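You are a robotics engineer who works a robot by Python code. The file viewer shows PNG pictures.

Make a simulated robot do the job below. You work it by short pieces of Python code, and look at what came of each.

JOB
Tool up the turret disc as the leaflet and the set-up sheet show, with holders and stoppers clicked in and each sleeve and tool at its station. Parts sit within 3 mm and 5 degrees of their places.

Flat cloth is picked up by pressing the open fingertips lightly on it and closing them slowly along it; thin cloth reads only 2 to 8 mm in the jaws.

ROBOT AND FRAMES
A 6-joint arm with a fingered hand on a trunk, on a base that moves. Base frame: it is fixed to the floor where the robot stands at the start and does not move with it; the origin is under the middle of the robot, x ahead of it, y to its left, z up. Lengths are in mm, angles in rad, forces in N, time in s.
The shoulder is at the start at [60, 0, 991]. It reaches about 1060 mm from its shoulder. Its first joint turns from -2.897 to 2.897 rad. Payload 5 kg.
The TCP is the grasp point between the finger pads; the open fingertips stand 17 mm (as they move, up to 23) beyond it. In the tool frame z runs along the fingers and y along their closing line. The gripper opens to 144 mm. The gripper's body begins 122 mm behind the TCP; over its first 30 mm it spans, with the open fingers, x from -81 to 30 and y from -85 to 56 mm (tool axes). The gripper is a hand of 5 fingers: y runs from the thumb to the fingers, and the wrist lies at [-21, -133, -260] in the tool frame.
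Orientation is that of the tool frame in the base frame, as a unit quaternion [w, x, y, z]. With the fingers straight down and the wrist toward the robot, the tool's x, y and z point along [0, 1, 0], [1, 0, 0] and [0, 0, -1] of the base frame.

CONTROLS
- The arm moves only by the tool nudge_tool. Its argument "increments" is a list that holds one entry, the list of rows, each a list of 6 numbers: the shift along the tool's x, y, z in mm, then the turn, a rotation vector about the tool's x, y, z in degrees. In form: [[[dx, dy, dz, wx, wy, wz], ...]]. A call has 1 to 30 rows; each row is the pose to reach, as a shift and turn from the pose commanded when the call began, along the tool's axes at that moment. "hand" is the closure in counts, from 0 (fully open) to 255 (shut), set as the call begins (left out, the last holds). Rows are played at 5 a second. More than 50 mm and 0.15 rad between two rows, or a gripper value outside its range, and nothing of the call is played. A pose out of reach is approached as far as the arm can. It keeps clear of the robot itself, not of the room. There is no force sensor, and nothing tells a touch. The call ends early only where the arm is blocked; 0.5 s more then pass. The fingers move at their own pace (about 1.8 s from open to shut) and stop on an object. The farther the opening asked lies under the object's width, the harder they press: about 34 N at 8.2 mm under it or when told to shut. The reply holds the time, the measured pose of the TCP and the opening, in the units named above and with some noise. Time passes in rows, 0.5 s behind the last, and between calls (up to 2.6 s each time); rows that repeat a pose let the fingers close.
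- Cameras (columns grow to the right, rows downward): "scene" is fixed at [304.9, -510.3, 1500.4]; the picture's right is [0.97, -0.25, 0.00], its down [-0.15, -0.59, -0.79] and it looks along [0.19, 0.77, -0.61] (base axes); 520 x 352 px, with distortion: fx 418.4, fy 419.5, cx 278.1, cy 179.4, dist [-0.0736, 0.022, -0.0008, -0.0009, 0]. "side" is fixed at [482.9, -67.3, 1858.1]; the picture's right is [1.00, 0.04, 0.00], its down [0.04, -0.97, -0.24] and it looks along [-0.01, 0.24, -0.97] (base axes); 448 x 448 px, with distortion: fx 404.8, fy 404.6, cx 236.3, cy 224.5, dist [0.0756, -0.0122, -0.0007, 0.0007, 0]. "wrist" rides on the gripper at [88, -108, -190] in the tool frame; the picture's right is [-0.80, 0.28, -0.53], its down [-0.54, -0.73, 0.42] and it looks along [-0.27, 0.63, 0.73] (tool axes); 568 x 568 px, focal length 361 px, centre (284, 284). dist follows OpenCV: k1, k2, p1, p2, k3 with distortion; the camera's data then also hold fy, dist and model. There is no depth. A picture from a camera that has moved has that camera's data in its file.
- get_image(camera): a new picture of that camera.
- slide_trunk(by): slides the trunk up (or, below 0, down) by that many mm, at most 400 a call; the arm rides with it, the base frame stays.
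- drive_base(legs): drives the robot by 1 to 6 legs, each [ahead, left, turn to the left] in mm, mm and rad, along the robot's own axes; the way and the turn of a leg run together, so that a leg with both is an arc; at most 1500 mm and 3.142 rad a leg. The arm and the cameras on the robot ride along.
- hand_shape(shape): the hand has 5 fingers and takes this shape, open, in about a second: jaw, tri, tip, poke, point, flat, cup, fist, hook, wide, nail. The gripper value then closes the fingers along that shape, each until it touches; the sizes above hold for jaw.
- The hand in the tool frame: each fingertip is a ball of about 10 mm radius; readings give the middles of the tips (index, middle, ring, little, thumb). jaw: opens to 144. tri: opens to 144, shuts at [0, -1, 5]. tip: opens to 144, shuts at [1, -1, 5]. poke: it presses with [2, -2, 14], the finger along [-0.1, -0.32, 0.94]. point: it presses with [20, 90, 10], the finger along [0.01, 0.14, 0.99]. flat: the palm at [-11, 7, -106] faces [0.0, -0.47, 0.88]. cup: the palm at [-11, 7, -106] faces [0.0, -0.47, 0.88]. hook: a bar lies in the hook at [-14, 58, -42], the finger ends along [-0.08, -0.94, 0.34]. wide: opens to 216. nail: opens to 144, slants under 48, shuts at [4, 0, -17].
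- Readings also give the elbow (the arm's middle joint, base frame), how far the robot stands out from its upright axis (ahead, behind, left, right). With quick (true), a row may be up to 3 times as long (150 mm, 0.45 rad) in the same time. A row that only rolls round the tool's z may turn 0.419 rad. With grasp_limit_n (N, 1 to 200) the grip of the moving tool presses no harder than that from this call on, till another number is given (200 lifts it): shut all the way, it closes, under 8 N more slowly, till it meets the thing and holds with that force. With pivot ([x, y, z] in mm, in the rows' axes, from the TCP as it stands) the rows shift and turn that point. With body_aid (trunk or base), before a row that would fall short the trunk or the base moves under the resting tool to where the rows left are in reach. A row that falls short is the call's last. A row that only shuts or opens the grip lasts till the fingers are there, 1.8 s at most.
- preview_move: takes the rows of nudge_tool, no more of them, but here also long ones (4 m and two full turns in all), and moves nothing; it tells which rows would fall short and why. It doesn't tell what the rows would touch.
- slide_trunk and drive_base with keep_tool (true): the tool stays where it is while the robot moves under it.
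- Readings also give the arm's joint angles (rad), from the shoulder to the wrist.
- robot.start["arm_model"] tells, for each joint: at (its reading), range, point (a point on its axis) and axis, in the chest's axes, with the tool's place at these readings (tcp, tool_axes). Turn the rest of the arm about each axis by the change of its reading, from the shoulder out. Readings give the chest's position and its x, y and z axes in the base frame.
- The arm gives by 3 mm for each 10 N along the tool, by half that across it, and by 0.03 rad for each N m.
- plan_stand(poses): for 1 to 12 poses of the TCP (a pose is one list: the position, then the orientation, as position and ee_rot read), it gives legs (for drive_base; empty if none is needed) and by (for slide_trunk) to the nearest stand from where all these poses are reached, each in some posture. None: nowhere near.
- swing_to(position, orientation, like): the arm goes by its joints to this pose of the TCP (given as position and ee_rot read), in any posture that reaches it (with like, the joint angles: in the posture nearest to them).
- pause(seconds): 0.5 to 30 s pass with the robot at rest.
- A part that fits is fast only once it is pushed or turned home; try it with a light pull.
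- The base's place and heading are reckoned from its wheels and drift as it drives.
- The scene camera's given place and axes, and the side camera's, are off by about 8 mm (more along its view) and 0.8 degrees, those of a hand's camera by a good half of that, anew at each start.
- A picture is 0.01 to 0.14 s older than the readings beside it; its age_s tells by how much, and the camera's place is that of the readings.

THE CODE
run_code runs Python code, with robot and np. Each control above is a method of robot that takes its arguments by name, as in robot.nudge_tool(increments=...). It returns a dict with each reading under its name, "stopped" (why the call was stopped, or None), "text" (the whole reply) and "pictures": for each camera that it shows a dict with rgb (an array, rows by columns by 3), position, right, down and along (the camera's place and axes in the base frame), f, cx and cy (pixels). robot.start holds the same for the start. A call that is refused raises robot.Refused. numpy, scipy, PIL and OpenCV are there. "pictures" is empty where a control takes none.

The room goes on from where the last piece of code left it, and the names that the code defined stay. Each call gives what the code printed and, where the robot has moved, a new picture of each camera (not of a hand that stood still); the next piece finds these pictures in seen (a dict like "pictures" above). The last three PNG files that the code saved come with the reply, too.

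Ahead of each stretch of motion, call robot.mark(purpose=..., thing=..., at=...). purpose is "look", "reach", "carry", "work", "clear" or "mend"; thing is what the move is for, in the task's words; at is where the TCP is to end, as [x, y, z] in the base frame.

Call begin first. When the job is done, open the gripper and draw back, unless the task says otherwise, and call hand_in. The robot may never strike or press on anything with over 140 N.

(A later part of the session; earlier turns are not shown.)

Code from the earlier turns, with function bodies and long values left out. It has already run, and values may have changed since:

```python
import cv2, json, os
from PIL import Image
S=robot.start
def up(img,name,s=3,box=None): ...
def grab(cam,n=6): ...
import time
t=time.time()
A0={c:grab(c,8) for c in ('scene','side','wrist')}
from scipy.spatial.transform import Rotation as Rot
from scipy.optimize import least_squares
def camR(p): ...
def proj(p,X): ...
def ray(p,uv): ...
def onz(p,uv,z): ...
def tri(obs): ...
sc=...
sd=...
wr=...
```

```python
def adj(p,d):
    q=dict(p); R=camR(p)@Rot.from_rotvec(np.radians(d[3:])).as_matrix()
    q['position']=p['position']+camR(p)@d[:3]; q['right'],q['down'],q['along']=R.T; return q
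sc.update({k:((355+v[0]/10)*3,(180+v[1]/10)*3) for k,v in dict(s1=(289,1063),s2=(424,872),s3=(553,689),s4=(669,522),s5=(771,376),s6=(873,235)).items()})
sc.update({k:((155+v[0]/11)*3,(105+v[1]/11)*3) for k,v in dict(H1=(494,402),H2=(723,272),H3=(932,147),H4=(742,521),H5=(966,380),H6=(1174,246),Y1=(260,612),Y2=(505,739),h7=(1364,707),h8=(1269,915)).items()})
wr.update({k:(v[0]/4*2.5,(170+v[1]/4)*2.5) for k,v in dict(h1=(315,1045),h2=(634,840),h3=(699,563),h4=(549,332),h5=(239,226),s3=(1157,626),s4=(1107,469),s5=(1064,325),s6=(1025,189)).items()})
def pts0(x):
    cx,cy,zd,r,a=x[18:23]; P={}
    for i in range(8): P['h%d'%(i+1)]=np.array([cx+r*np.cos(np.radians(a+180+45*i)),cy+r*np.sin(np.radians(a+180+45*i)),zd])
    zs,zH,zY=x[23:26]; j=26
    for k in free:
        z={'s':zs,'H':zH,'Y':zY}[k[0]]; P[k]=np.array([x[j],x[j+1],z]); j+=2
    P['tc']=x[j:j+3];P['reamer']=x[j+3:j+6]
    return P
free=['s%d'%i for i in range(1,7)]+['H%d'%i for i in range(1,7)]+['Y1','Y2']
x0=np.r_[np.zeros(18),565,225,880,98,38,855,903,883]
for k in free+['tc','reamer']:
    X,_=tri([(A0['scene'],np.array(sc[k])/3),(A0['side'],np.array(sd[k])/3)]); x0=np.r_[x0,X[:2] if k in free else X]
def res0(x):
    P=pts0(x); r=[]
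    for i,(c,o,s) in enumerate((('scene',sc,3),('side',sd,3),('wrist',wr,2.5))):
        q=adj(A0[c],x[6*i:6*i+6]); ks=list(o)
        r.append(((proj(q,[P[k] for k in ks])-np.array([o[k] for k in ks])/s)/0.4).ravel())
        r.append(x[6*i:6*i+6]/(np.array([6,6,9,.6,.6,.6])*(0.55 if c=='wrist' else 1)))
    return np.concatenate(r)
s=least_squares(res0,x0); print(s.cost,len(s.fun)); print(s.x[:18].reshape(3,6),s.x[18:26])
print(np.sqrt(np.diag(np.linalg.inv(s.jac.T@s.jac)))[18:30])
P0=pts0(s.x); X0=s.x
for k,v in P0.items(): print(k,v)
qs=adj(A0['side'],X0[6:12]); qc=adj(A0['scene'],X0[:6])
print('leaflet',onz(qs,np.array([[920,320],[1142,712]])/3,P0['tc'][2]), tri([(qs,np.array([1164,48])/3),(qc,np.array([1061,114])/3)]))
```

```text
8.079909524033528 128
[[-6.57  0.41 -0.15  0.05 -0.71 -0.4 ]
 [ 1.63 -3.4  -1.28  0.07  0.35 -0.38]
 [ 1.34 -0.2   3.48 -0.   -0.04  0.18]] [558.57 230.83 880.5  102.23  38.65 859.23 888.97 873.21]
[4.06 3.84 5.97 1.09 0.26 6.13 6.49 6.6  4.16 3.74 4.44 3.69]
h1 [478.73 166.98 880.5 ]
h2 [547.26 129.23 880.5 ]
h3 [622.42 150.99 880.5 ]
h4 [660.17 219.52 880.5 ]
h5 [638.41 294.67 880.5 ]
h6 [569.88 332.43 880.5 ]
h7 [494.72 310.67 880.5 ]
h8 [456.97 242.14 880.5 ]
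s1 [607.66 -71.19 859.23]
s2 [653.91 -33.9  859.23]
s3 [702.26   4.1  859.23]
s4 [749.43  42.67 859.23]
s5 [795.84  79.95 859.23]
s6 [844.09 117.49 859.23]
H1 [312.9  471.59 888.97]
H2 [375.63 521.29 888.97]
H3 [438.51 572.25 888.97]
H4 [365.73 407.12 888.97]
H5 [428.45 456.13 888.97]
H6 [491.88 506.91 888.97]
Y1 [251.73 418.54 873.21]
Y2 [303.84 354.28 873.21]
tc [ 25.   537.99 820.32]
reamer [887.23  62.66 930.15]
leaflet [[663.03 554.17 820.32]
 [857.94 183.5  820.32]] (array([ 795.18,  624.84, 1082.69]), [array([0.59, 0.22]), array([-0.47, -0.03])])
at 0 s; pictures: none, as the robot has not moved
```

```python
def Rz(psi):
    a=np.radians(psi); return np.array([[-np.sin(a),np.cos(a),0],[np.cos(a),np.sin(a),0],[0,0,-1.]])
def q2R(q): return Rot.from_quat([q[1],q[2],q[3],q[0]]).as_matrix()
def R2q(R):
    q=Rot.from_matrix(R).as_quat(); return [q[3],q[0],q[1],q[2]]
CMD=dict(p=np.array([530.8,88.9,1065.8]),R=Rz(0))
LOG=[]
def rel(p,R):
    return [float(v) for v in np.r_[CMD['R'].T@(np.array(p,float)-CMD['p']),np.degrees(Rot.from_matrix(CMD['R'].T@R).as_rotvec())]]
def show(r):
    global LAST
    LAST=r; LOG.append((dict(CMD),{k:v for k,v in r.items() if k!='pictures'}))
    R=q2R(r['ee_rot'])
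    print('t',r['clock'],'pos',r['position'],'err',np.array(r['position'])-CMD['p'],'rot err',np.degrees(Rot.from_matrix(R@CMD['R'].T).as_rotvec()),'w',r['gripper_width'],'stopped',r['stopped'],'chest',r['chest position'])
    print('  tips',r['fingertips'],'q',r['joint angles'])
robot.mark(purpose='reach',thing='first holder',at=[366,407,875])
r=robot.hand_shape(shape='tri'); show(r); print(r['text'])
for p,psi in (([366,407,875],38),([438,572,875],38),([252,418,860],38),([638,295,910],38),([479,167,910],38),([844,117,865],0),([607,-71,865],0),([607,-71,865],38),([887,62,880],38),([660,-135,880],38),([660,-135,880],-20)):
    print(p,psi,robot.preview_move(increments=[[rel(p,Rz(psi))]])['text'])
```

```text
t 0.9 pos [531.3, 88.6, 1065.1] err [ 0.5 -0.3 -0.7] rot err [-0.08 -0.08  0.  ] w 142.3 stopped None chest [-0.1, 0.7, 991.6]
  tips [[11.9, 80.9, 5.4], [-12.7, 81.7, 5.7], [-36.2, -10.0, -76.0], [-51.5, -13.4, -79.3], [0.1, -83.3, 2.1]] q [-0.197, -0.302, 0.0, 2.005, -0.415, 0.942, 0.023]
clock: 0.9
position: [531.3, 88.6, 1065.1]
ee_rot: [0.001, 0.707, 0.707, 0.0]
gripper_width: 142.3
shape: tri
fingertips: [[11.9, 80.9, 5.4], [-12.7, 81.7, 5.7], [-36.2, -10.0, -76.0], [-51.5, -13.4, -79.3], [0.1, -83.3, 2.1]]
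joint angles: [-0.197, -0.302, 0.0, 2.005, -0.415, 0.942, 0.023]
elbow: [-5.2, -13.1, 1340.2]
trunk travel left (down, up): [-400.0, 190.0]
robot x, y, heading: [1.8, -2.9, -0.001]
stands out: [639.0, 319.0, 319.0, 319.0]
chest position: [-0.1, 0.7, 991.6]
chest axes: [[1.0, 0.0, -0.0003], [0.0, 1.0, -0.0006], [0.0003, 0.0006, 1.0]]
[366, 407, 875] 38 every row is in reach
fingertips at the last pose, as now bent (base frame): [[422.0, 466.0, 869.0], [439.0, 447.0, 868.0], [380.0, 372.0, 950.0], [388.0, 358.0, 954.0], [301.0, 356.0, 871.0]]
[438, 572, 875] 38 every row is in reach
fingertips at the last pose, as now bent (base frame): [[494.0, 631.0, 869.0], [511.0, 612.0, 868.0], [452.0, 537.0, 950.0], [460.0, 523.0, 954.0], [373.0, 521.0, 871.0]]
[252, 418, 860] 38 every row is in reach
fingertips at the last pose, as now bent (base frame): [[308.0, 477.0, 854.0], [325.0, 458.0, 853.0], [266.0, 383.0, 935.0], [274.0, 369.0, 939.0], [187.0, 367.0, 856.0]]
[638, 295, 910] 38 every row is in reach
fingertips at the last pose, as now bent (base frame): [[694.0, 354.0, 904.0], [711.0, 335.0, 903.0], [652.0, 260.0, 985.0], [660.0, 246.0, 989.0], [573.0, 244.0, 906.0]]
[479, 167, 910] 38 every row is in reach
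fingertips at the last pose, as now bent (base frame): [[535.0, 226.0, 904.0], [552.0, 207.0, 903.0], [493.0, 132.0, 985.0], [501.0, 118.0, 989.0], [414.0, 116.0, 906.0]]
[844, 117, 865] 0 every row is in reach
fingertips at the last pose, as now bent (base frame): [[925.0, 129.0, 859.0], [926.0, 104.0, 858.0], [834.0, 81.0, 940.0], [831.0, 65.0, 944.0], [761.0, 117.0, 861.0]]
[607, -71, 865] 0 every row is in reach
fingertips at the last pose, as now bent (base frame): [[688.0, -59.0, 859.0], [689.0, -84.0, 858.0], [597.0, -107.0, 940.0], [594.0, -123.0, 944.0], [524.0, -71.0, 861.0]]
[607, -71, 865] 38 every row is in reach
fingertips at the last pose, as now bent (base frame): [[664.0, -12.0, 859.0], [680.0, -31.0, 858.0], [621.0, -106.0, 940.0], [629.0, -120.0, 944.0], [542.0, -122.0, 861.0]]
[887, 62, 880] 38 every row is in reach
fingertips at the last pose, as now bent (base frame): [[943.0, 121.0, 874.0], [960.0, 102.0, 873.0], [901.0, 27.0, 955.0], [909.0, 13.0, 959.0], [822.0, 11.0, 876.0]]
[660, -135, 880] 38 every row is in reach
fingertips at the last pose, as now bent (base frame): [[717.0, -76.0, 874.0], [733.0, -95.0, 873.0], [674.0, -170.0, 955.0], [682.0, -184.0, 959.0], [595.0, -186.0, 876.0]]
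[660, -135, 880] -20 every row is in reach
fingertips at the last pose, as now bent (base frame): [[740.0, -152.0, 874.0], [733.0, -175.0, 873.0], [638.0, -166.0, 955.0], [630.0, -180.0, 959.0], [582.0, -107.0, 876.0]]
at 1 s; pictures: scene, wrist, side
```

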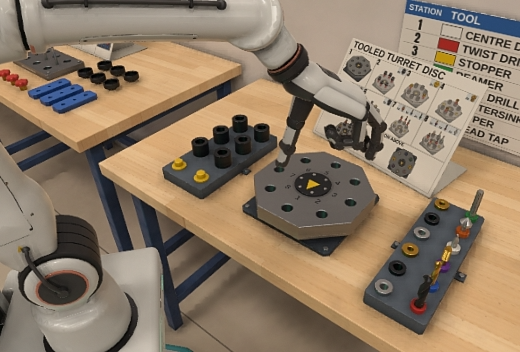

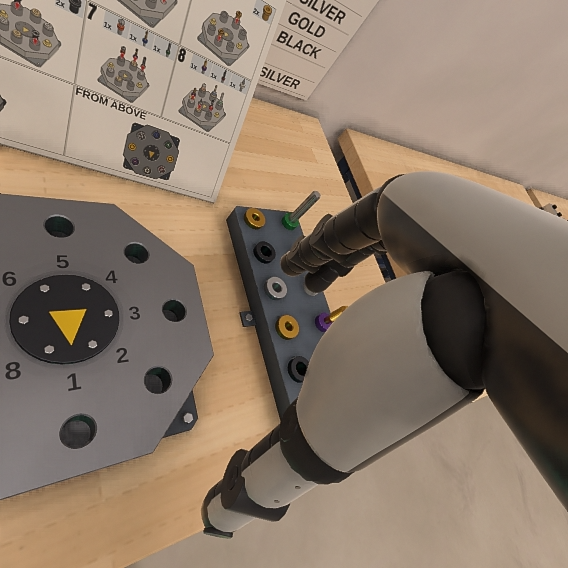

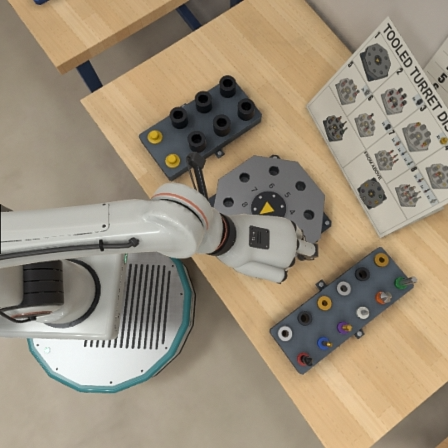

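```python
from scipy.spatial.transform import Slerp
def path_rows(wps,v=220,a=500,blend=30,vend=None,w=32):
    # wps: list of (pos,R[,speed]) ; rounded polyline, smooth speed profile, 5 rows/s
    P=[CMD['p']]+[np.array(x[0],float) for x in wps]; Rs=[CMD['R']]+[x[1] for x in wps]; V=[x[2] if len(x)>2 else v for x in wps]
    rv=[np.degrees(Rot.from_matrix(R@Rs[0].T).as_rotvec()) for R in Rs]
    Q=[np.r_[p,r*v/w] for p,r in zip(P,rv)]
    pts=[Q[0]]; vs=[V[0]]
    def line(A,B,sp):
        n=max(2,int(np.linalg.norm(B-A)/0.5))
        for t in np.linspace(0,1,n+1)[1:]: pts.append(A+(B-A)*t); vs.append(sp)
    cur=Q[0]
    for i in range(1,len(Q)):
        if i<len(Q)-1:
            l1=np.linalg.norm(Q[i]-Q[i-1]); l2=np.linalg.norm(Q[i+1]-Q[i]); b=min(blend,l1*.45,l2*.45)
            A=Q[i]+(Q[i-1]-Q[i])/l1*b; B=Q[i]+(Q[i+1]-Q[i])/l2*b
            line(cur,A,V[i-1])
            for t in np.linspace(0,1,60)[1:]: pts.append((1-t)**2*A+2*t*(1-t)*Q[i]+t*t*B); vs.append(max(V[i-1],V[i]))
            cur=B
        else: line(cur,Q[i],V[i-1])
    pts=np.array(pts); vs=np.array(vs,float); ds=np.linalg.norm(np.diff(pts,axis=0),axis=1)
    vs[0]=vs[-1]=0
    for i in range(1,len(vs)): vs[i]=min(vs[i],np.sqrt(vs[i-1]**2+2*a*ds[i-1]))
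    for i in range(len(vs)-2,-1,-1): vs[i]=min(vs[i],np.sqrt(vs[i+1]**2+2*a*ds[i]))
    T=np.r_[0,np.cumsum(ds/np.maximum((vs[1:]+vs[:-1])/2,1e-6))]
    n=max(1,int(np.ceil(T[-1]/0.2-0.05))); out=[]
    for t in np.linspace(0,T[-1],n+1)[1:]:
        q=np.array([np.interp(t,T,pts[:,k]) for k in range(6)])
        out.append((q[:3],Rot.from_rotvec(np.radians(q[3:]*w/v)).as_matrix()@Rs[0]))
    return out
def play(poses,quiet=False,**kw):
    rows=[rel(p,R) for p,R in poses]
    r=robot.nudge_tool(increments=[rows],**kw)
    CMD['p'],CMD['R']=np.array(poses[-1][0],float),poses[-1][1]
    show(r)
    if r['stopped']: print(r['text'])
    return r
def go(wps,hand=None,grasp_limit_n=None,**kw):
    k={}
    if hand is not None: k['hand']=int(hand)
    if grasp_limit_n is not None: k['grasp_limit_n']=grasp_limit_n
    return play(path_rows(wps,**kw),**k)
VW=[]
def snap(n=3,tag=''):
    p=grab('wrist',n); p.pop('all'); p['tcp']=np.array(LAST['position']); p['R']=q2R(LAST['ee_rot']); p['cmd']=dict(CMD); p['tips']=np.array(LAST['fingertips']); p['q']=np.array(LAST['joint angles']); p['tag']=tag; p['w']=LAST['gripper_width']
    VW.append(p); print('view',len(VW)-1,'cam in tool',p['R'].T@(p['position']-p['tcp']),np.round((p['R'].T@camR(p)).T.ravel(),4).tolist()); return p
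snap(4,'start')
r=go([([490,205,1010],Rz(20))],hand=140)
p=snap(4,'over disc'); up(p['rgb'],'a.png',2.5)
```

```text
view 0 cam in tool [  89.83 -107.43 -188.48] [-0.7976, 0.2831, -0.5326, -0.5407, -0.727, 0.4233, -0.2673, 0.6256, 0.7329]
t 3.4 pos [489.2, 206.9, 1007.9] err [-0.8  1.9 -2.1] rot err [-0.41  0.01 -0.21] w 64.3 stopped None chest [-0.1, 0.9, 991.6]
  tips [[12.3, 41.6, 5.2], [-12.7, 41.7, 5.6], [-35.3, -10.3, -77.9], [-52.2, -10.4, -87.8], [-0.2, -42.9, 3.9]] q [-0.424, -0.293, 0.0, 2.133, -0.279, 0.766, -0.075]
view 1 cam in tool [  86.42 -108.38 -191.9 ] [-0.7978, 0.2824, -0.5327, -0.5415, -0.724, 0.4272, -0.2651, 0.6293, 0.7306]
at 3 s; pictures: scene, wrist, side, a.png
```

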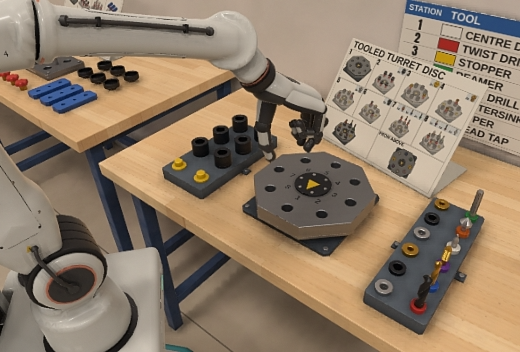

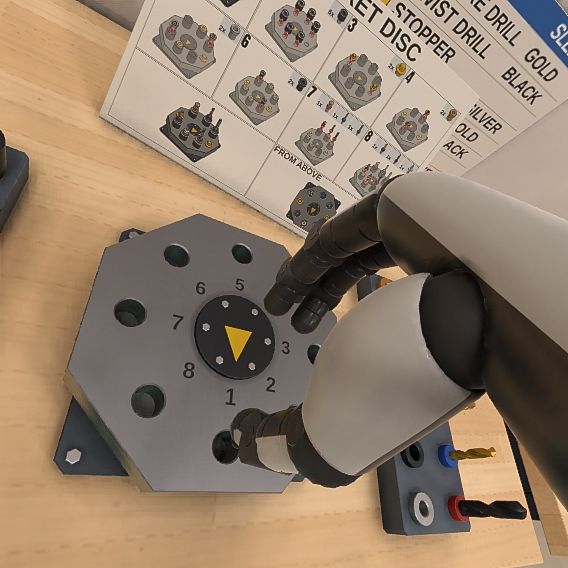

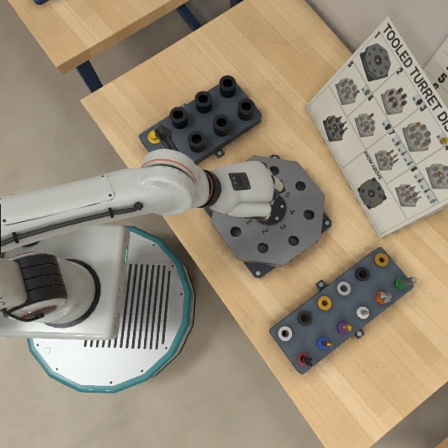

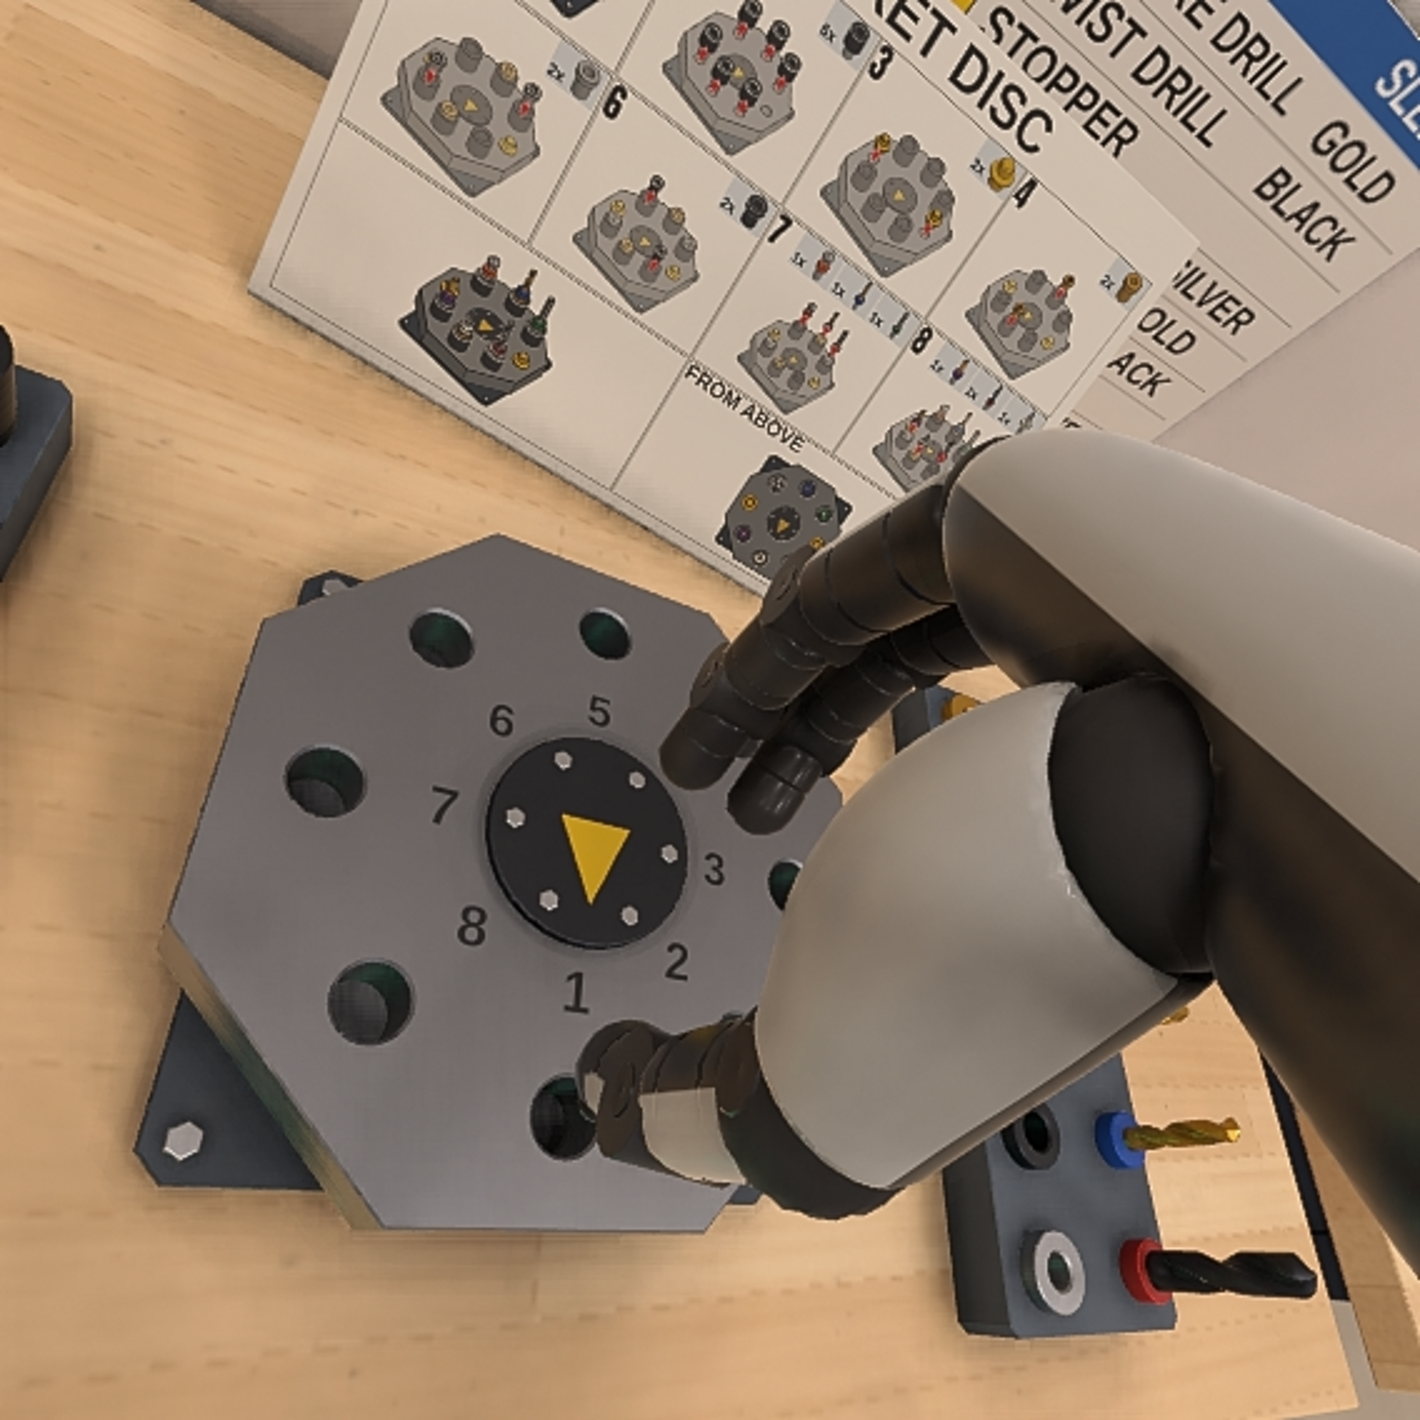

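```python
print(r['text']); print(r['pictures'].keys())
for nm,pp in (('res',r['pictures'].get('wrist')),('seen',seen['wrist']),('snap',VW[1]),('snap0',VW[0]),('start',A0['wrist'])):
    if pp is not None: print(nm,pp['position'],np.round(pp['right'],4).tolist(),np.round(pp['along'],4).tolist(),pp.get('age_s'))
g=robot.get_image(camera='wrist'); print(g['text'],g['pictures']['wrist']['position'])
A1={c:grab(c,6) for c in ('scene','side')}
AM=S['arm_model']
def fk(q,chest=None):
    T=np.eye(4)
    for i in range(7):
        ax=np.array(AM['axis'][i]); 
        if np.linalg.norm(ax)<.5: continue
        R=Rot.from_rotvec(ax/np.linalg.norm(ax)*(q[i]-AM['at'][i])).as_matrix(); pt=np.array(AM['point'][i]); M=np.eye(4); M[:3,:3]=R; M[:3,3]=pt-R@pt; T=T@M
    return T[:3,:3]@np.array(AM['tcp'])+T[:3,3]+(np.array([0,.8,991.6]) if chest is None else chest), T[:3,:3]@np.array(AM['tool_axes']).T
for v in VW:
    p_,R_=fk(v['q']); print(p_,v['tcp'],v['cmd']['p'],'cam-derived',v['position']-v['R']@np.array([88,-108,-190.]))
```

```text
clock: 3.4
position: [489.2, 206.9, 1007.9]
ee_rot: [0.002, 0.575, 0.818, -0.003]
gripper_width: 64.3
shape: tri
fingertips: [[12.3, 41.6, 5.2], [-12.7, 41.7, 5.6], [-35.3, -10.3, -77.9], [-52.2, -10.4, -87.8], [-0.2, -42.9, 3.9]]
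joint angles: [-0.424, -0.293, 0.0, 2.133, -0.279, 0.766, -0.075]
elbow: [3.8, -25.5, 1340.9]
joints allow a turn about the tool's z of: [2.793, -2.094]
trunk travel left (down, up): [-400.0, 190.0]
robot x, y, heading: [1.8, -2.9, -0.001]
stands out: [585.0, 319.0, 319.0, 319.0]
chest position: [-0.1, 0.9, 991.6]
chest axes: [[1.0, 0.0, -0.0003], [0.0, 1.0, -0.0007], [0.0003, 0.0007, 1.0]]
dict_keys([])
seen [ 358.   252.9 1199.5] [0.5359, -0.6512, 0.5373] [0.6817, -0.0416, -0.7304] 0.042
snap [ 358.   252.9 1199.5] [0.5359, -0.6512, 0.5373] [0.6817, -0.0416, -0.7304] 0.042
snap0 [ 423.6  178.7 1253.3] [0.2824, -0.7969, 0.5342] [0.6266, -0.2684, -0.7317] 0.038
start [ 423.5  178.9 1253.7] [0.2831, -0.7971, 0.5334] [0.6268, -0.2671, -0.732] 0.037
taken [ 358.   252.9 1199.5]
[ 530.65   88.51 1066.17] [ 531.3   88.6 1065.1] [ 530.8   88.9 1065.8] cam-derived [ 531.87   90.43 1063.58]
[ 488.97  205.17 1010.45] [ 489.2  206.9 1007.9] [ 490.  205. 1010.] cam-derived [ 489.38  205.3  1009.81]
at 3 s; pictures: none, as the robot has not moved
```

```python
r=go([([415,330,970],Rz(33))])
p=snap(4,'between'); up(p['rgb'],'a.png',2.5)
print(fk(p['q'])[0],'cam-derived',p['position']-p['R']@np.array([88,-108,-190.]))
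A2={c:grab(c,6) for c in ('scene','side')}
```

```text
t 5.1 pos [414.9, 330.8, 968.8] err [-0.1  0.8 -1.2] rot err [-0.11 -0.2  -0.07] w 64.3 stopped None chest [-0.3, 1.2, 991.6]
  tips [[12.3, 41.6, 5.2], [-12.7, 41.7, 5.6], [-35.3, -10.3, -77.9], [-52.2, -10.4, -87.8], [-0.2, -42.9, 3.9]] q [-0.757, -0.244, 0.0, 2.19, -0.382, 0.658, 0.157]
view 2 cam in tool [  89.32 -106.96 -190.12] [-0.7955, 0.283, -0.5359, -0.543, -0.7255, 0.4229, -0.2691, 0.6274, 0.7307]
[414.34 329.2  970.91] cam-derived [415.05 332.48 968.92]
at 5 s; pictures: scene, wrist, side, a.png
```

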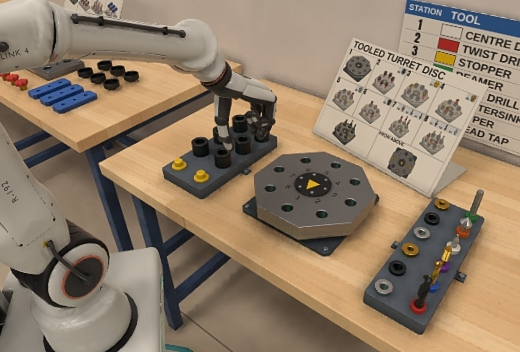

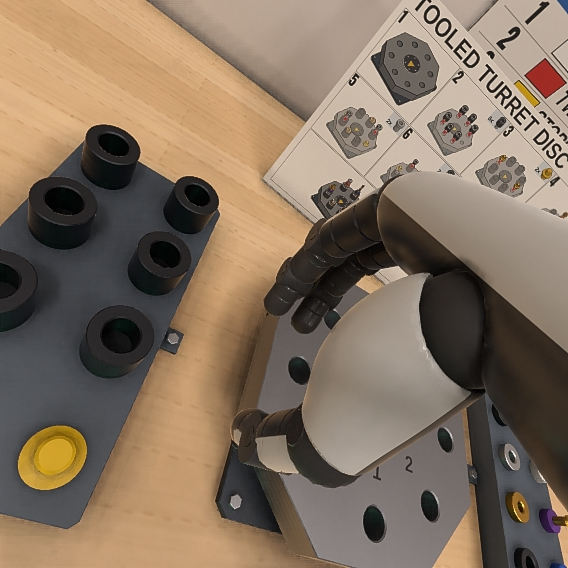

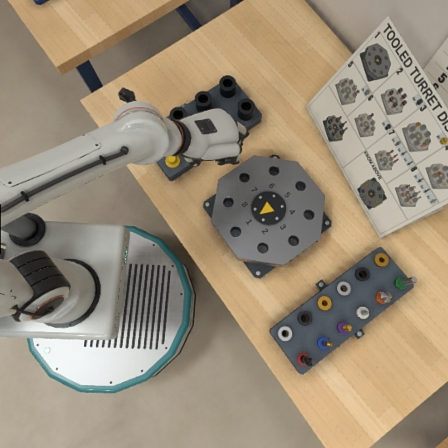

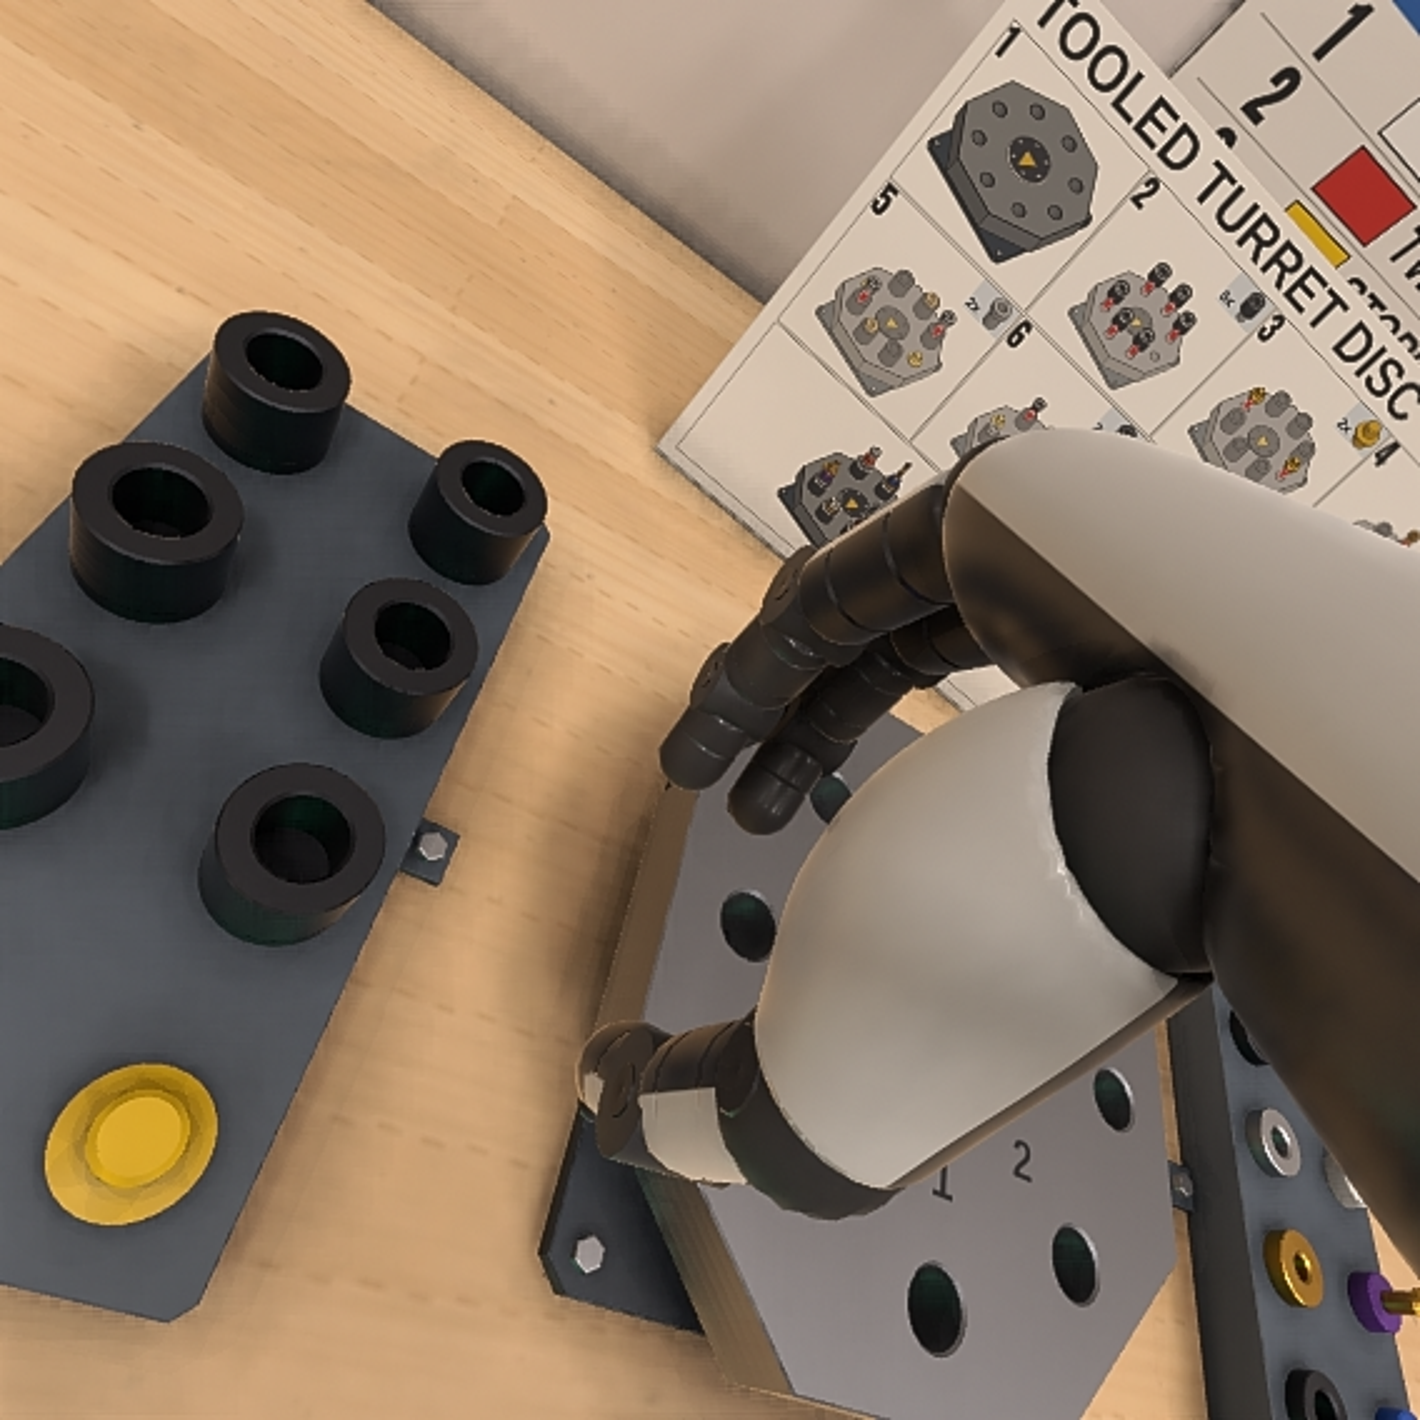

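```python
from scipy.ndimage import map_coordinates, gaussian_filter, gaussian_filter1d
# manual points for the three wrist views (2.5x coordinates)
W0=dict(wr); W0.update({k:(v[0]/4*2.5,(170+v[1]/4)*2.5) for k,v in dict(b0=(437,574),b1=(346,469),b2=(181,473),b3=(97,599),b4=(199,719),b5=(373,698),o1=(613,1131),o2=(855,741),o3=(777,380),o4=(461,140),fb2=(754,992),rb2=(996,590),lf2=(857,131)).items()})
W1=dict(h5=(605,633),h6=(441,637),h7=(325,781),h8=(371,1002),b0=(669,853),b1=(637,779),b2=(563,760),b3=(515,817),b4=(549,900),b5=(630,915),o6=(264,619),o5=(498,534),o4=(708,612),o7=(167,919),o8=(386,1226),o1=(706,1229),fb1=(183,1140),s1=(1060,1271),lf1=(249,291))
W2=dict(h1=(937,1308),h2=(1076,1264),h3=(1113,1099),H2=(160,502),H3=(283,361),H4=(301,838),H5=(412,638),H6=(492,487),Y2=(138,1138),fb1=(590,1253),rb1=(432,846),rb2=(1182,1186),s3=(1301,1268),s4=(1279,1141),lf1=(658,443),o2=(1177,1262),o8=(793,1391))
PAR=dict(dx=558.6,dy=230.8,dz=880.5,dr=102.2,da=38.65,ro=155,rb=32,zb=885,zs=859,zH=889,zY=873)
for k in free: PAR[k+'x'],PAR[k+'y']=P0[k][:2]
for k,v in dict(fb1=(400,250,828),fb2=(545,70,828),rb1=(420,385,828),rb2=(700,45,828),lf1=(663,554,822),lf2=(858,183,822),tc=P0['tc'],reamer=P0['reamer']).items():
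    PAR[k+'x'],PAR[k+'y'],PAR[k+'z']=v
def pol(P,r,a,z): a=np.radians(P['da']+a); return np.array([P['dx']+r*np.cos(a),P['dy']+r*np.sin(a),z])
def pt(P,k):
    if k+'z' in P: return np.array([P[k+'x'],P[k+'y'],P[k+'z']])
    i=int(k[1:])
    if k[0]=='h': return pol(P,P['dr'],180+45*(i-1),P['dz'])
    if k[0]=='o': return pol(P,P['ro'],180+22.5+45*(i-1),P['dz'])
    if k[0]=='b': return pol(P,P['rb'],-90+60*i,P['zb'])
    return np.array([P[k+'x'],P[k+'y'],P['z'+k[0]]])
def addcam(P,n):
    for j in range(6): P.setdefault('%s_%d'%(n,j),0.)
def cd(P,n): return np.array([P['%s_%d'%(n,j)] for j in range(6)])
for n in ('scene','side','mount','v0','v1','v2'): addcam(PAR,n)
def cam(P,n):
    if n in('scene','side'): return adj(A0[n],cd(P,n))
    return adj(VW[int(n[1:])],cd(P,'mount')+cd(P,n))
def solve(P,keys,fun,loss='soft_l1'):
    def f(x):
        Q=dict(P); Q.update(zip(keys,x)); return fun(Q)
    s=least_squares(f,[P[k] for k in keys],loss=loss,x_scale='jac',diff_step=None)
    Q=dict(P); Q.update(zip(keys,s.x))
    try: sg=dict(zip(keys,np.sqrt(np.diag(np.linalg.pinv(s.jac.T@s.jac)))))
    except Exception: sg={}
    return Q,s,sg
OBS=dict(scene=(sc,3),side=(sd,3),v0=(W0,2.5),v1=(W1,2.5),v2=(W2,2.5))
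def f1(P):
    r=[]
    for n,(o,s) in OBS.items():
        ks=list(o); r.append(((proj(cam(P,n),[pt(P,k) for k in ks])-np.array([o[k] for k in ks])/s)/0.4).ravel())
        r.append(cd(P,n)/(np.array([6,6,9,.6,.6,.6]) if n[0]=='s' else np.array([2,2,2,.3,.3,.3])))
    r.append(cd(P,'mount')/np.array([3,3,5,.35,.35,.35]))
    return np.concatenate(r)
PAR,s,sg=solve(PAR,list(PAR),f1); print(s.cost,len(s.fun))
for n in ('scene','side','mount','v0','v1','v2'): print(n,cd(PAR,n))
print({k:(round(v,2),round(sg[k],1)) for k,v in PAR.items() if '_' not in k})
for n,(o,s_) in OBS.items():
    e=proj(cam(PAR,n),[pt(PAR,k) for k in o])-np.array(list(o.values()))/s_; print(n,np.sqrt((e**2).mean()),[(k,x) for k,x in zip(o,e) if np.abs(x).max()>.8])
```

```text
30.630183998743192 244
scene [-7.83 -0.02 -2.18 -0.05 -0.66 -0.54]
side [ 0.71 -3.44 -2.94  0.03  0.38 -0.39]
mount [ 1.08  1.01  3.67  0.13 -0.09  0.29]
v0 [ 0.43 -0.12 -1.11 -0.    0.02 -0.06]
v1 [-0.7   0.26  0.94  0.11  0.03  0.32]
v2 [ 0.73  0.29  0.62 -0.01 -0.11  0.  ]
{'dx': (np.float64(558.52), np.float64(4.6)), 'dy': (np.float64(230.4), np.float64(3.4)), 'dz': (np.float64(879.77), np.float64(5.7)), 'dr': (np.float64(102.59), np.float64(0.9)), 'da': (np.float64(38.62), np.float64(0.3)), 'ro': (np.float64(147.79), np.float64(1.3)), 'rb': (np.float64(34.18), np.float64(0.3)), 'zb': (np.float64(885.8), np.float64(5.7)), 'zs': (np.float64(858.95), np.float64(5.9)), 'zH': (np.float64(886.37), np.float64(6.0)), 'zY': (np.float64(869.69), np.float64(6.0)), 's1x': (np.float64(607.37), np.float64(4.9)), 's1y': (np.float64(-72.29), np.float64(3.7)), 's2x': (np.float64(654.0), np.float64(5.2)), 's2y': (np.float64(-34.94), np.float64(3.8)), 's3x': (np.float64(702.34), np.float64(5.5)), 's3y': (np.float64(3.2), np.float64(3.8)),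 's4x': (np.float64(749.58), np.float64(5.8)), 's4y': (np.float64(41.78), np.float64(3.9)), 's5x': (np.float64(796.15), np.float64(6.2)), 's5y': (np.float64(79.25), np.float64(4.1)), 's6x': (np.float64(844.54), np.float64(6.6)), 's6y': (np.float64(116.82), np.float64(4.3)), 'H1x': (np.float64(311.82), np.float64(4.4)), 'H1y': (np.float64(472.5), np.float64(4.5)), 'H2x': (np.float64(375.02), np.float64(4.6)), 'H2y': (np.float64(522.94), np.float64(4.7)), 'H3x': (np.float64(437.58), np.float64(5.0)), 'H3y': (np.float64(573.57), np.float64(5.2)), 'H4x': (np.float64(364.83), np.float64(4.2)), 'H4y': (np.float64(406.85), np.float64(3.9)), 'H5x': (np.float64(427.44), np.float64(4.6)), 'H5y': (np.float64(456.33), np.float64(4.3)), 'H6x': (np.float64(490.78), np.float64(5.0)), 'H6y': (np.float64(507.91), np.float64(4.7)), 'Y1x': (np.float64(250.37), np.float64(4.2)), 'Y1y': (np.float64(419.91), np.float64(4.2)), 'Y2x': (np.float64(302.47), np.float64(3.9)), 'Y2y': (np.float64(356.07), np.float64(3.6)), 'fb1x': (np.float64(399.78), np.float64(3.9)), 'fb1y': (np.float64(248.37), np.float64(3.2)), 'fb1z': (np.float64(835.16), np.float64(6.1)), 'fb2x': (np.float64(572.59), np.float64(3.7)), 'fb2y': (np.float64(44.28), np.float64(3.5)), 'fb2z': (np.float64(717.66), np.float64(1.2)), 'rb1x': (np.float64(361.4), np.float64(3.1)), 'rb1y': (np.float64(375.36), np.float64(3.4)), 'rb1z': (np.float64(969.38), np.float64(1.4)), 'rb2x': (np.float64(702.25), np.float64(5.7)), 'rb2y': (np.float64(51.53), np.float64(3.9)), 'rb2z': (np.float64(823.37), np.float64(6.3)), 'lf1x': (np.float64(663.35), np.float64(6.6)), 'lf1y': (np.float64(555.4), np.float64(5.8)), 'lf1z': (np.float64(820.48), np.float64(7.0)), 'lf2x': (np.float64(668.31), np.float64(2.2)), 'lf2y': (np.float64(179.36), np.float64(3.6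)), 'lf2z': (np.float64(1008.29), np.float64(2.2)), 'tcx': (np.float64(22.58), np.float64(5.1)), 'tcy': (np.float64(539.79), np.float64(5.8)), 'tcz': (np.float64(816.15), np.float64(7.1)), 'reamerx': (np.float64(887.49), np.float64(6.8)), 'reamery': (np.float64(61.96), np.float64(4.5)), 'reamerz': (np.float64(930.28), np.float64(5.5))}
scene 0.14952342686418443 []
side 0.18921769387643544 []
v0 0.21231788640379182 []
v1 0.32314591777795165 []
v2 0.24102770650740107 []
at 5 s; pictures: none, as the robot has not moved
```

```python
def intool(c,v): return v['R'].T@(c['position']-v['tcp']), v['R'].T@camR(c)
Rn=camR(dict(right=np.array([-0.7970, 0.283, -0.5337]),down=np.array([-0.5417,-0.7255,0.4245]),along=np.array([-0.2672,0.6274,0.7314])))
for i in range(3):
    for c in (VW[i],cam(PAR,'v%d'%i)):
        t_,R_=intool(c,VW[i]); print(i,t_,np.degrees(Rot.from_matrix(Rn.T@R_).as_rotvec()),end=' | ')
    print()
def toolcam(t,R): return dict(position=np.array(t,float),right=R[:,0],down=R[:,1],along=R[:,2],f=VW[0]['f'],cx=284.,cy=284.)
def sph(c,X,r,n=60):
    d=np.array(X)-c['position']; L=np.linalg.norm(d); d/=L; u=np.cross(d,[1,0,0]);u/=np.linalg.norm(u); w=np.cross(d,u)
    a=np.linspace(0,2*np.pi,n); return np.array(X)-d*r*r/L+r*np.sqrt(1-r*r/L/L)*(np.cos(a)[:,None]*u+np.sin(a)[:,None]*w)
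def overlay(img,curves,name,s=4,box=None,gamma=1.0):
    box=box or (0,0,img.shape[1],img.shape[0]); box=[int(b) for b in box]
    box=[max(0,box[0]),max(0,box[1]),min(img.shape[1],box[2]),min(img.shape[0],box[3])]
    a=(255*(img[box[1]:box[3],box[0]:box[2]]/255.)**gamma).astype(np.uint8)
    a=np.array(Image.fromarray(a).resize((int(a.shape[1]*s),int(a.shape[0]*s)),Image.BICUBIC))
    for uv,col in curves:
        for q in (np.atleast_2d(uv)-box[:2])*s:
            if np.all(np.abs(q)<1e4): cv2.circle(a,(int(round((q[0]-.5)*16)),int(round((q[1]-.5)*16))),20,col,-1,cv2.LINE_AA,4)
    if name: Image.fromarray(a).save(name)
    return a
tcn=toolcam([88,-108,-190],Rn)
for i,nm,box in ((0,'a.png',(180,200,380,560)),(1,'b.png',(210,230,370,490))):
    overlay(VW[i]['rgb'],[(proj(tcn,sph(tcn,VW[i]['tips'][k],10)),(0,255,0)) for k in (0,1,4)]+[(proj(tcn,VW[i]['tips'][[0,1,4]]),(255,0,0))],nm,5 if i else 4,box,0.6)
```

```text
0 [  89.83 -107.43 -188.48] [-0.12 -0.06  0.04] | 0 [  87.47 -106.05 -187.03] [ 0.01 -0.13  0.27] | 
1 [  86.42 -108.38 -191.9 ] [ 0.16 -0.04  0.07] | 1 [  84.21 -106.29 -188.19] [ 0.41 -0.1   0.69] | 
2 [  89.32 -106.96 -190.12] [-0.05  0.11 -0.1 ] | 2 [  86.02 -104.69 -187.4 ] [ 0.07 -0.09  0.2 ] |
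at 5 s; pictures: a.png, b.png
```

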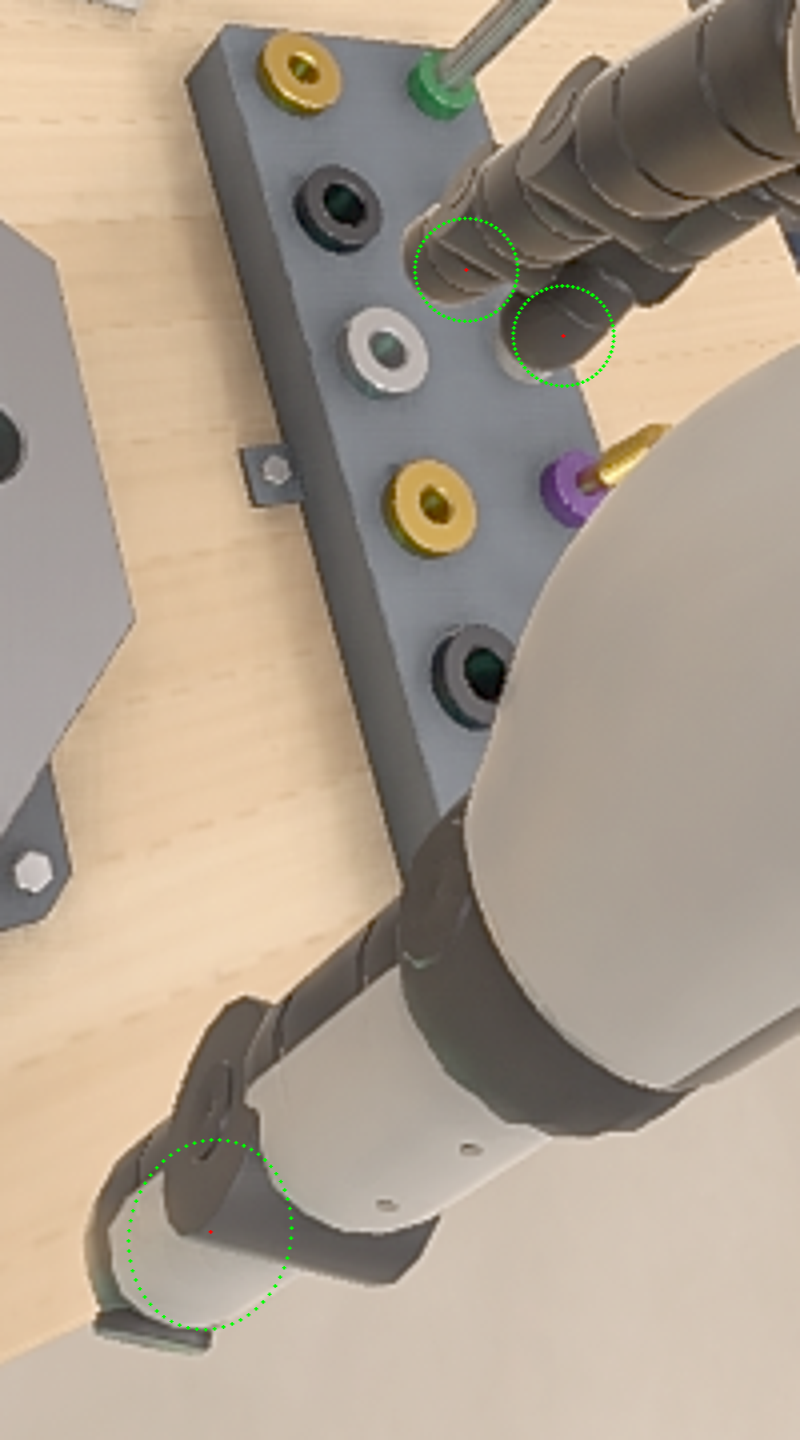

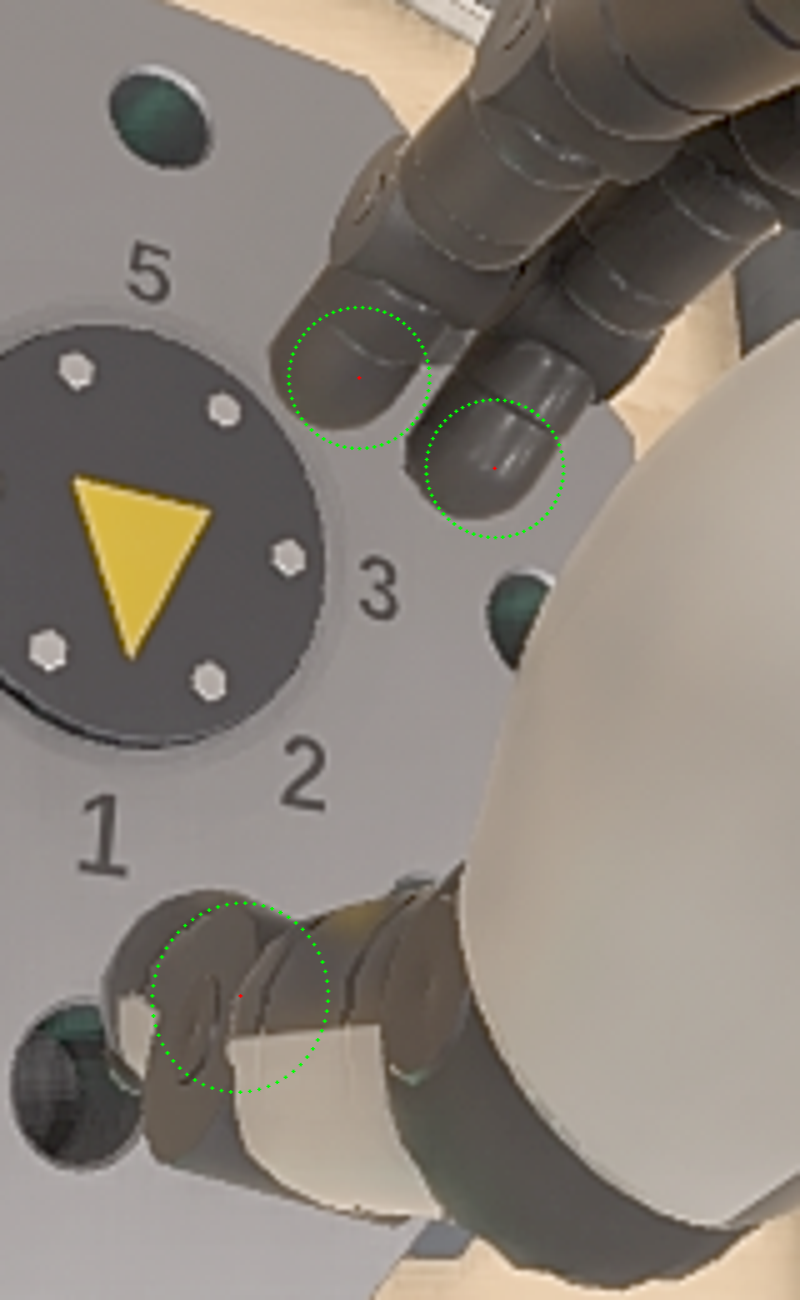

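```python
def rv(d): return Rot.from_rotvec(np.radians(d)).as_matrix()
def mountcam(P):
    return adj(tcn,cd(P,'mount'))
def vpose(P,i):
    v=VW[i]; d=cd(P,'v%d'%i); return v['tcp']+d[:3], rv(d[3:])@v['R']
def place(m,p,R):
    Rc=R@np.stack([m['right'],m['down'],m['along']],1)
    return dict(position=p+R@m['position'],right=Rc[:,0],down=Rc[:,1],along=Rc[:,2],f=m['f'],cx=m['cx'],cy=m['cy'])
def cam(P,n):
    if n[0]=='s':
        n=n.rstrip('0123456789'); q=adj(A0[n],cd(P,n)); return q
    return place(mountcam(P),*vpose(P,int(n[1:])))
def camder(v):
    R=camR(v)@Rn.T; return v['position']-R@np.array([88,-108,-190.]),R
def vprior(P,i):
    v=VW[i]; p,R=vpose(P,i); pc,Rc=camder(v)
    return np.r_[cd(P,'v%d'%i)/np.array([1.3,1.3,1.3,.25,.25,.25]),(p-pc)/1.3,np.degrees(Rot.from_matrix(R@Rc.T).as_rotvec())/.25]
TIPO=[(VW[1]['tips'][0],(210+337/5,230+364/5)),(VW[1]['tips'][1],(210+469/5,230+456/5)),(VW[1]['tips'][4],(210+208/5,230+995/5)),
      (VW[0]['tips'][0],(180+450/4,200+258/4)),(VW[0]['tips'][1],(180+545/4,200+325/4)),(VW[0]['tips'][4],(180+185/4,200+1238/4))]
def priors(P,views):
    r=[cd(P,'scene')/np.array([6,6,9,.6,.6,.6]),cd(P,'side')/np.array([6,6,9,.6,.6,.6]),cd(P,'mount')/np.array([3,3,5,.35,.35,.35])]
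    r+=[vprior(P,i) for i in views]
    r.append(((proj(mountcam(P),[t for t,u in TIPO])-np.array([u for t,u in TIPO]))/1.5).ravel())
    return np.concatenate(r)
for k in ('fb2','lf2'): W0.pop(k)
W2.pop('rb1')
for k in list(PAR):
    if k[:3] in('fb2','lf2','rb1'): PAR.pop(k)
    if k[0]=='v': PAR[k]=0.
def ptres(P,sig=0.4):
    r=[]
    for n,(o,s) in OBS.items():
        ks=list(o); r.append(((proj(cam(P,n),[pt(P,k) for k in ks])-np.array([o[k] for k in ks])/s)/sig).ravel())
    return np.concatenate(r)
PAR,s,sg=solve(PAR,list(PAR),lambda P:np.r_[ptres(P),priors(P,[0,1,2])]); print(s.cost,len(s.fun))
def rep(P,sg={}):
    for n in sorted({k.split('_')[0] for k in P if '_' in k}): print(n,cd(P,n))
    print(', '.join('%s %.2f(%.1f)'%(k,v,sg.get(k,0)) for k,v in P.items() if '_' not in k))
rep(PAR,sg)
def circ(c,r,z=None,n=72,R=None):
    a=np.linspace(0,2*np.pi,n,endpoint=False); c=np.array(c,float)
    X=np.c_[r*np.cos(a),r*np.sin(a),np.zeros(n)]
    if R is not None: return c+(X+[0,0,z or 0])@R.T
    if z is not None: c=np.r_[c[:2],z]
    return c+X
c2=cam(PAR,'v2'); G=(0,255,0); Rr=(255,0,0); B_=(0,200,255)
cv=[]
for k in ('H1','H2','H3','H4','H5','H6'):
    cv+=[(proj(c2,circ(pt(PAR,k),12.5)),G),(proj(c2,circ(pt(PAR,k),22)),Rr),(proj(c2,circ(pt(PAR,k),22,PAR['zH']-36)),B_)]
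cv+=[(proj(c2,circ(pt(PAR,'Y2'),10)),G),(proj(c2,circ(pt(PAR,'Y2'),20,PAR['zH']-32)),Rr)]
overlay(VW[2]['rgb'],cv,'a.png',4,(0,110,240,510),0.5)
c1=cam(PAR,'v1')
overlay(VW[1]['rgb'],[(proj(c1,circ(pt(PAR,'h%d'%i),13)),G) for i in range(1,9)],'b.png',5,(50,200,340,500),0.7);
```

```text
34.87565041421643 268
mount [ 3.65  2.34  3.95  0.08 -0.01  0.45]
scene [-8.4   1.01 -4.61 -0.05 -0.55 -0.45]
side [ 0.67 -1.81 -4.28 -0.03  0.4  -0.25]
v0 [-0.17  1.33 -0.72  0.    0.12  0.01]
v1 [ 0.52 -0.47  0.94  0.32 -0.15 -0.1 ]
v2 [ 0.28  0.27  0.04 -0.12  0.01  0.07]
dx 558.95(1.6), dy 226.99(0.9), dz 880.74(2.3), dr 102.54(0.6), da 38.48(0.2), ro 147.67(0.8), rb 34.16(0.2), zb 886.75(2.3), zs 859.97(2.5), zH 887.48(2.5), zY 870.80(2.7), s1x 607.10(2.0), s1y -75.75(2.3), s2x 653.75(2.3), s2y -38.44(2.2), s3x 702.12(2.4), s3y -0.37(2.0), s4x 749.45(2.7), s4y 38.03(2.0), s5x 796.12(3.0), s5y 75.37(2.0), s6x 844.59(3.3), s6y 112.81(2.0), H1x 313.01(1.6), H1y 469.43(2.2), H2x 376.29(1.6), H2y 519.66(2.0), H3x 438.95(2.0), H3y 570.14(2.3), H4x 365.82(1.3), H4y 403.69(1.3), H5x 428.51(1.6), H5y 452.99(1.5), H6x 491.95(2.1), H6y 504.39(1.8), Y1x 251.46(1.6), Y1y 417.06(2.1), Y2x 303.41(1.1), Y2y 353.12(1.2), fb1x 400.37(1.1), fb1y 245.32(1.0), fb1z 836.21(2.8), rb2x 702.13(2.8), rb2y 47.96(2.0), rb2z 824.44(3.0), lf1x 663.88(4.0), lf1y 550.82(3.2), lf1z 822.04(4.0), tcx 24.15(2.7), tcy 537.30(4.0), tcz 817.33(4.3), reamerx 887.34(3.5), reamery 57.84(2.3), reamerz 931.30(2.4)
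at 5 s; pictures: a.png, b.png
```

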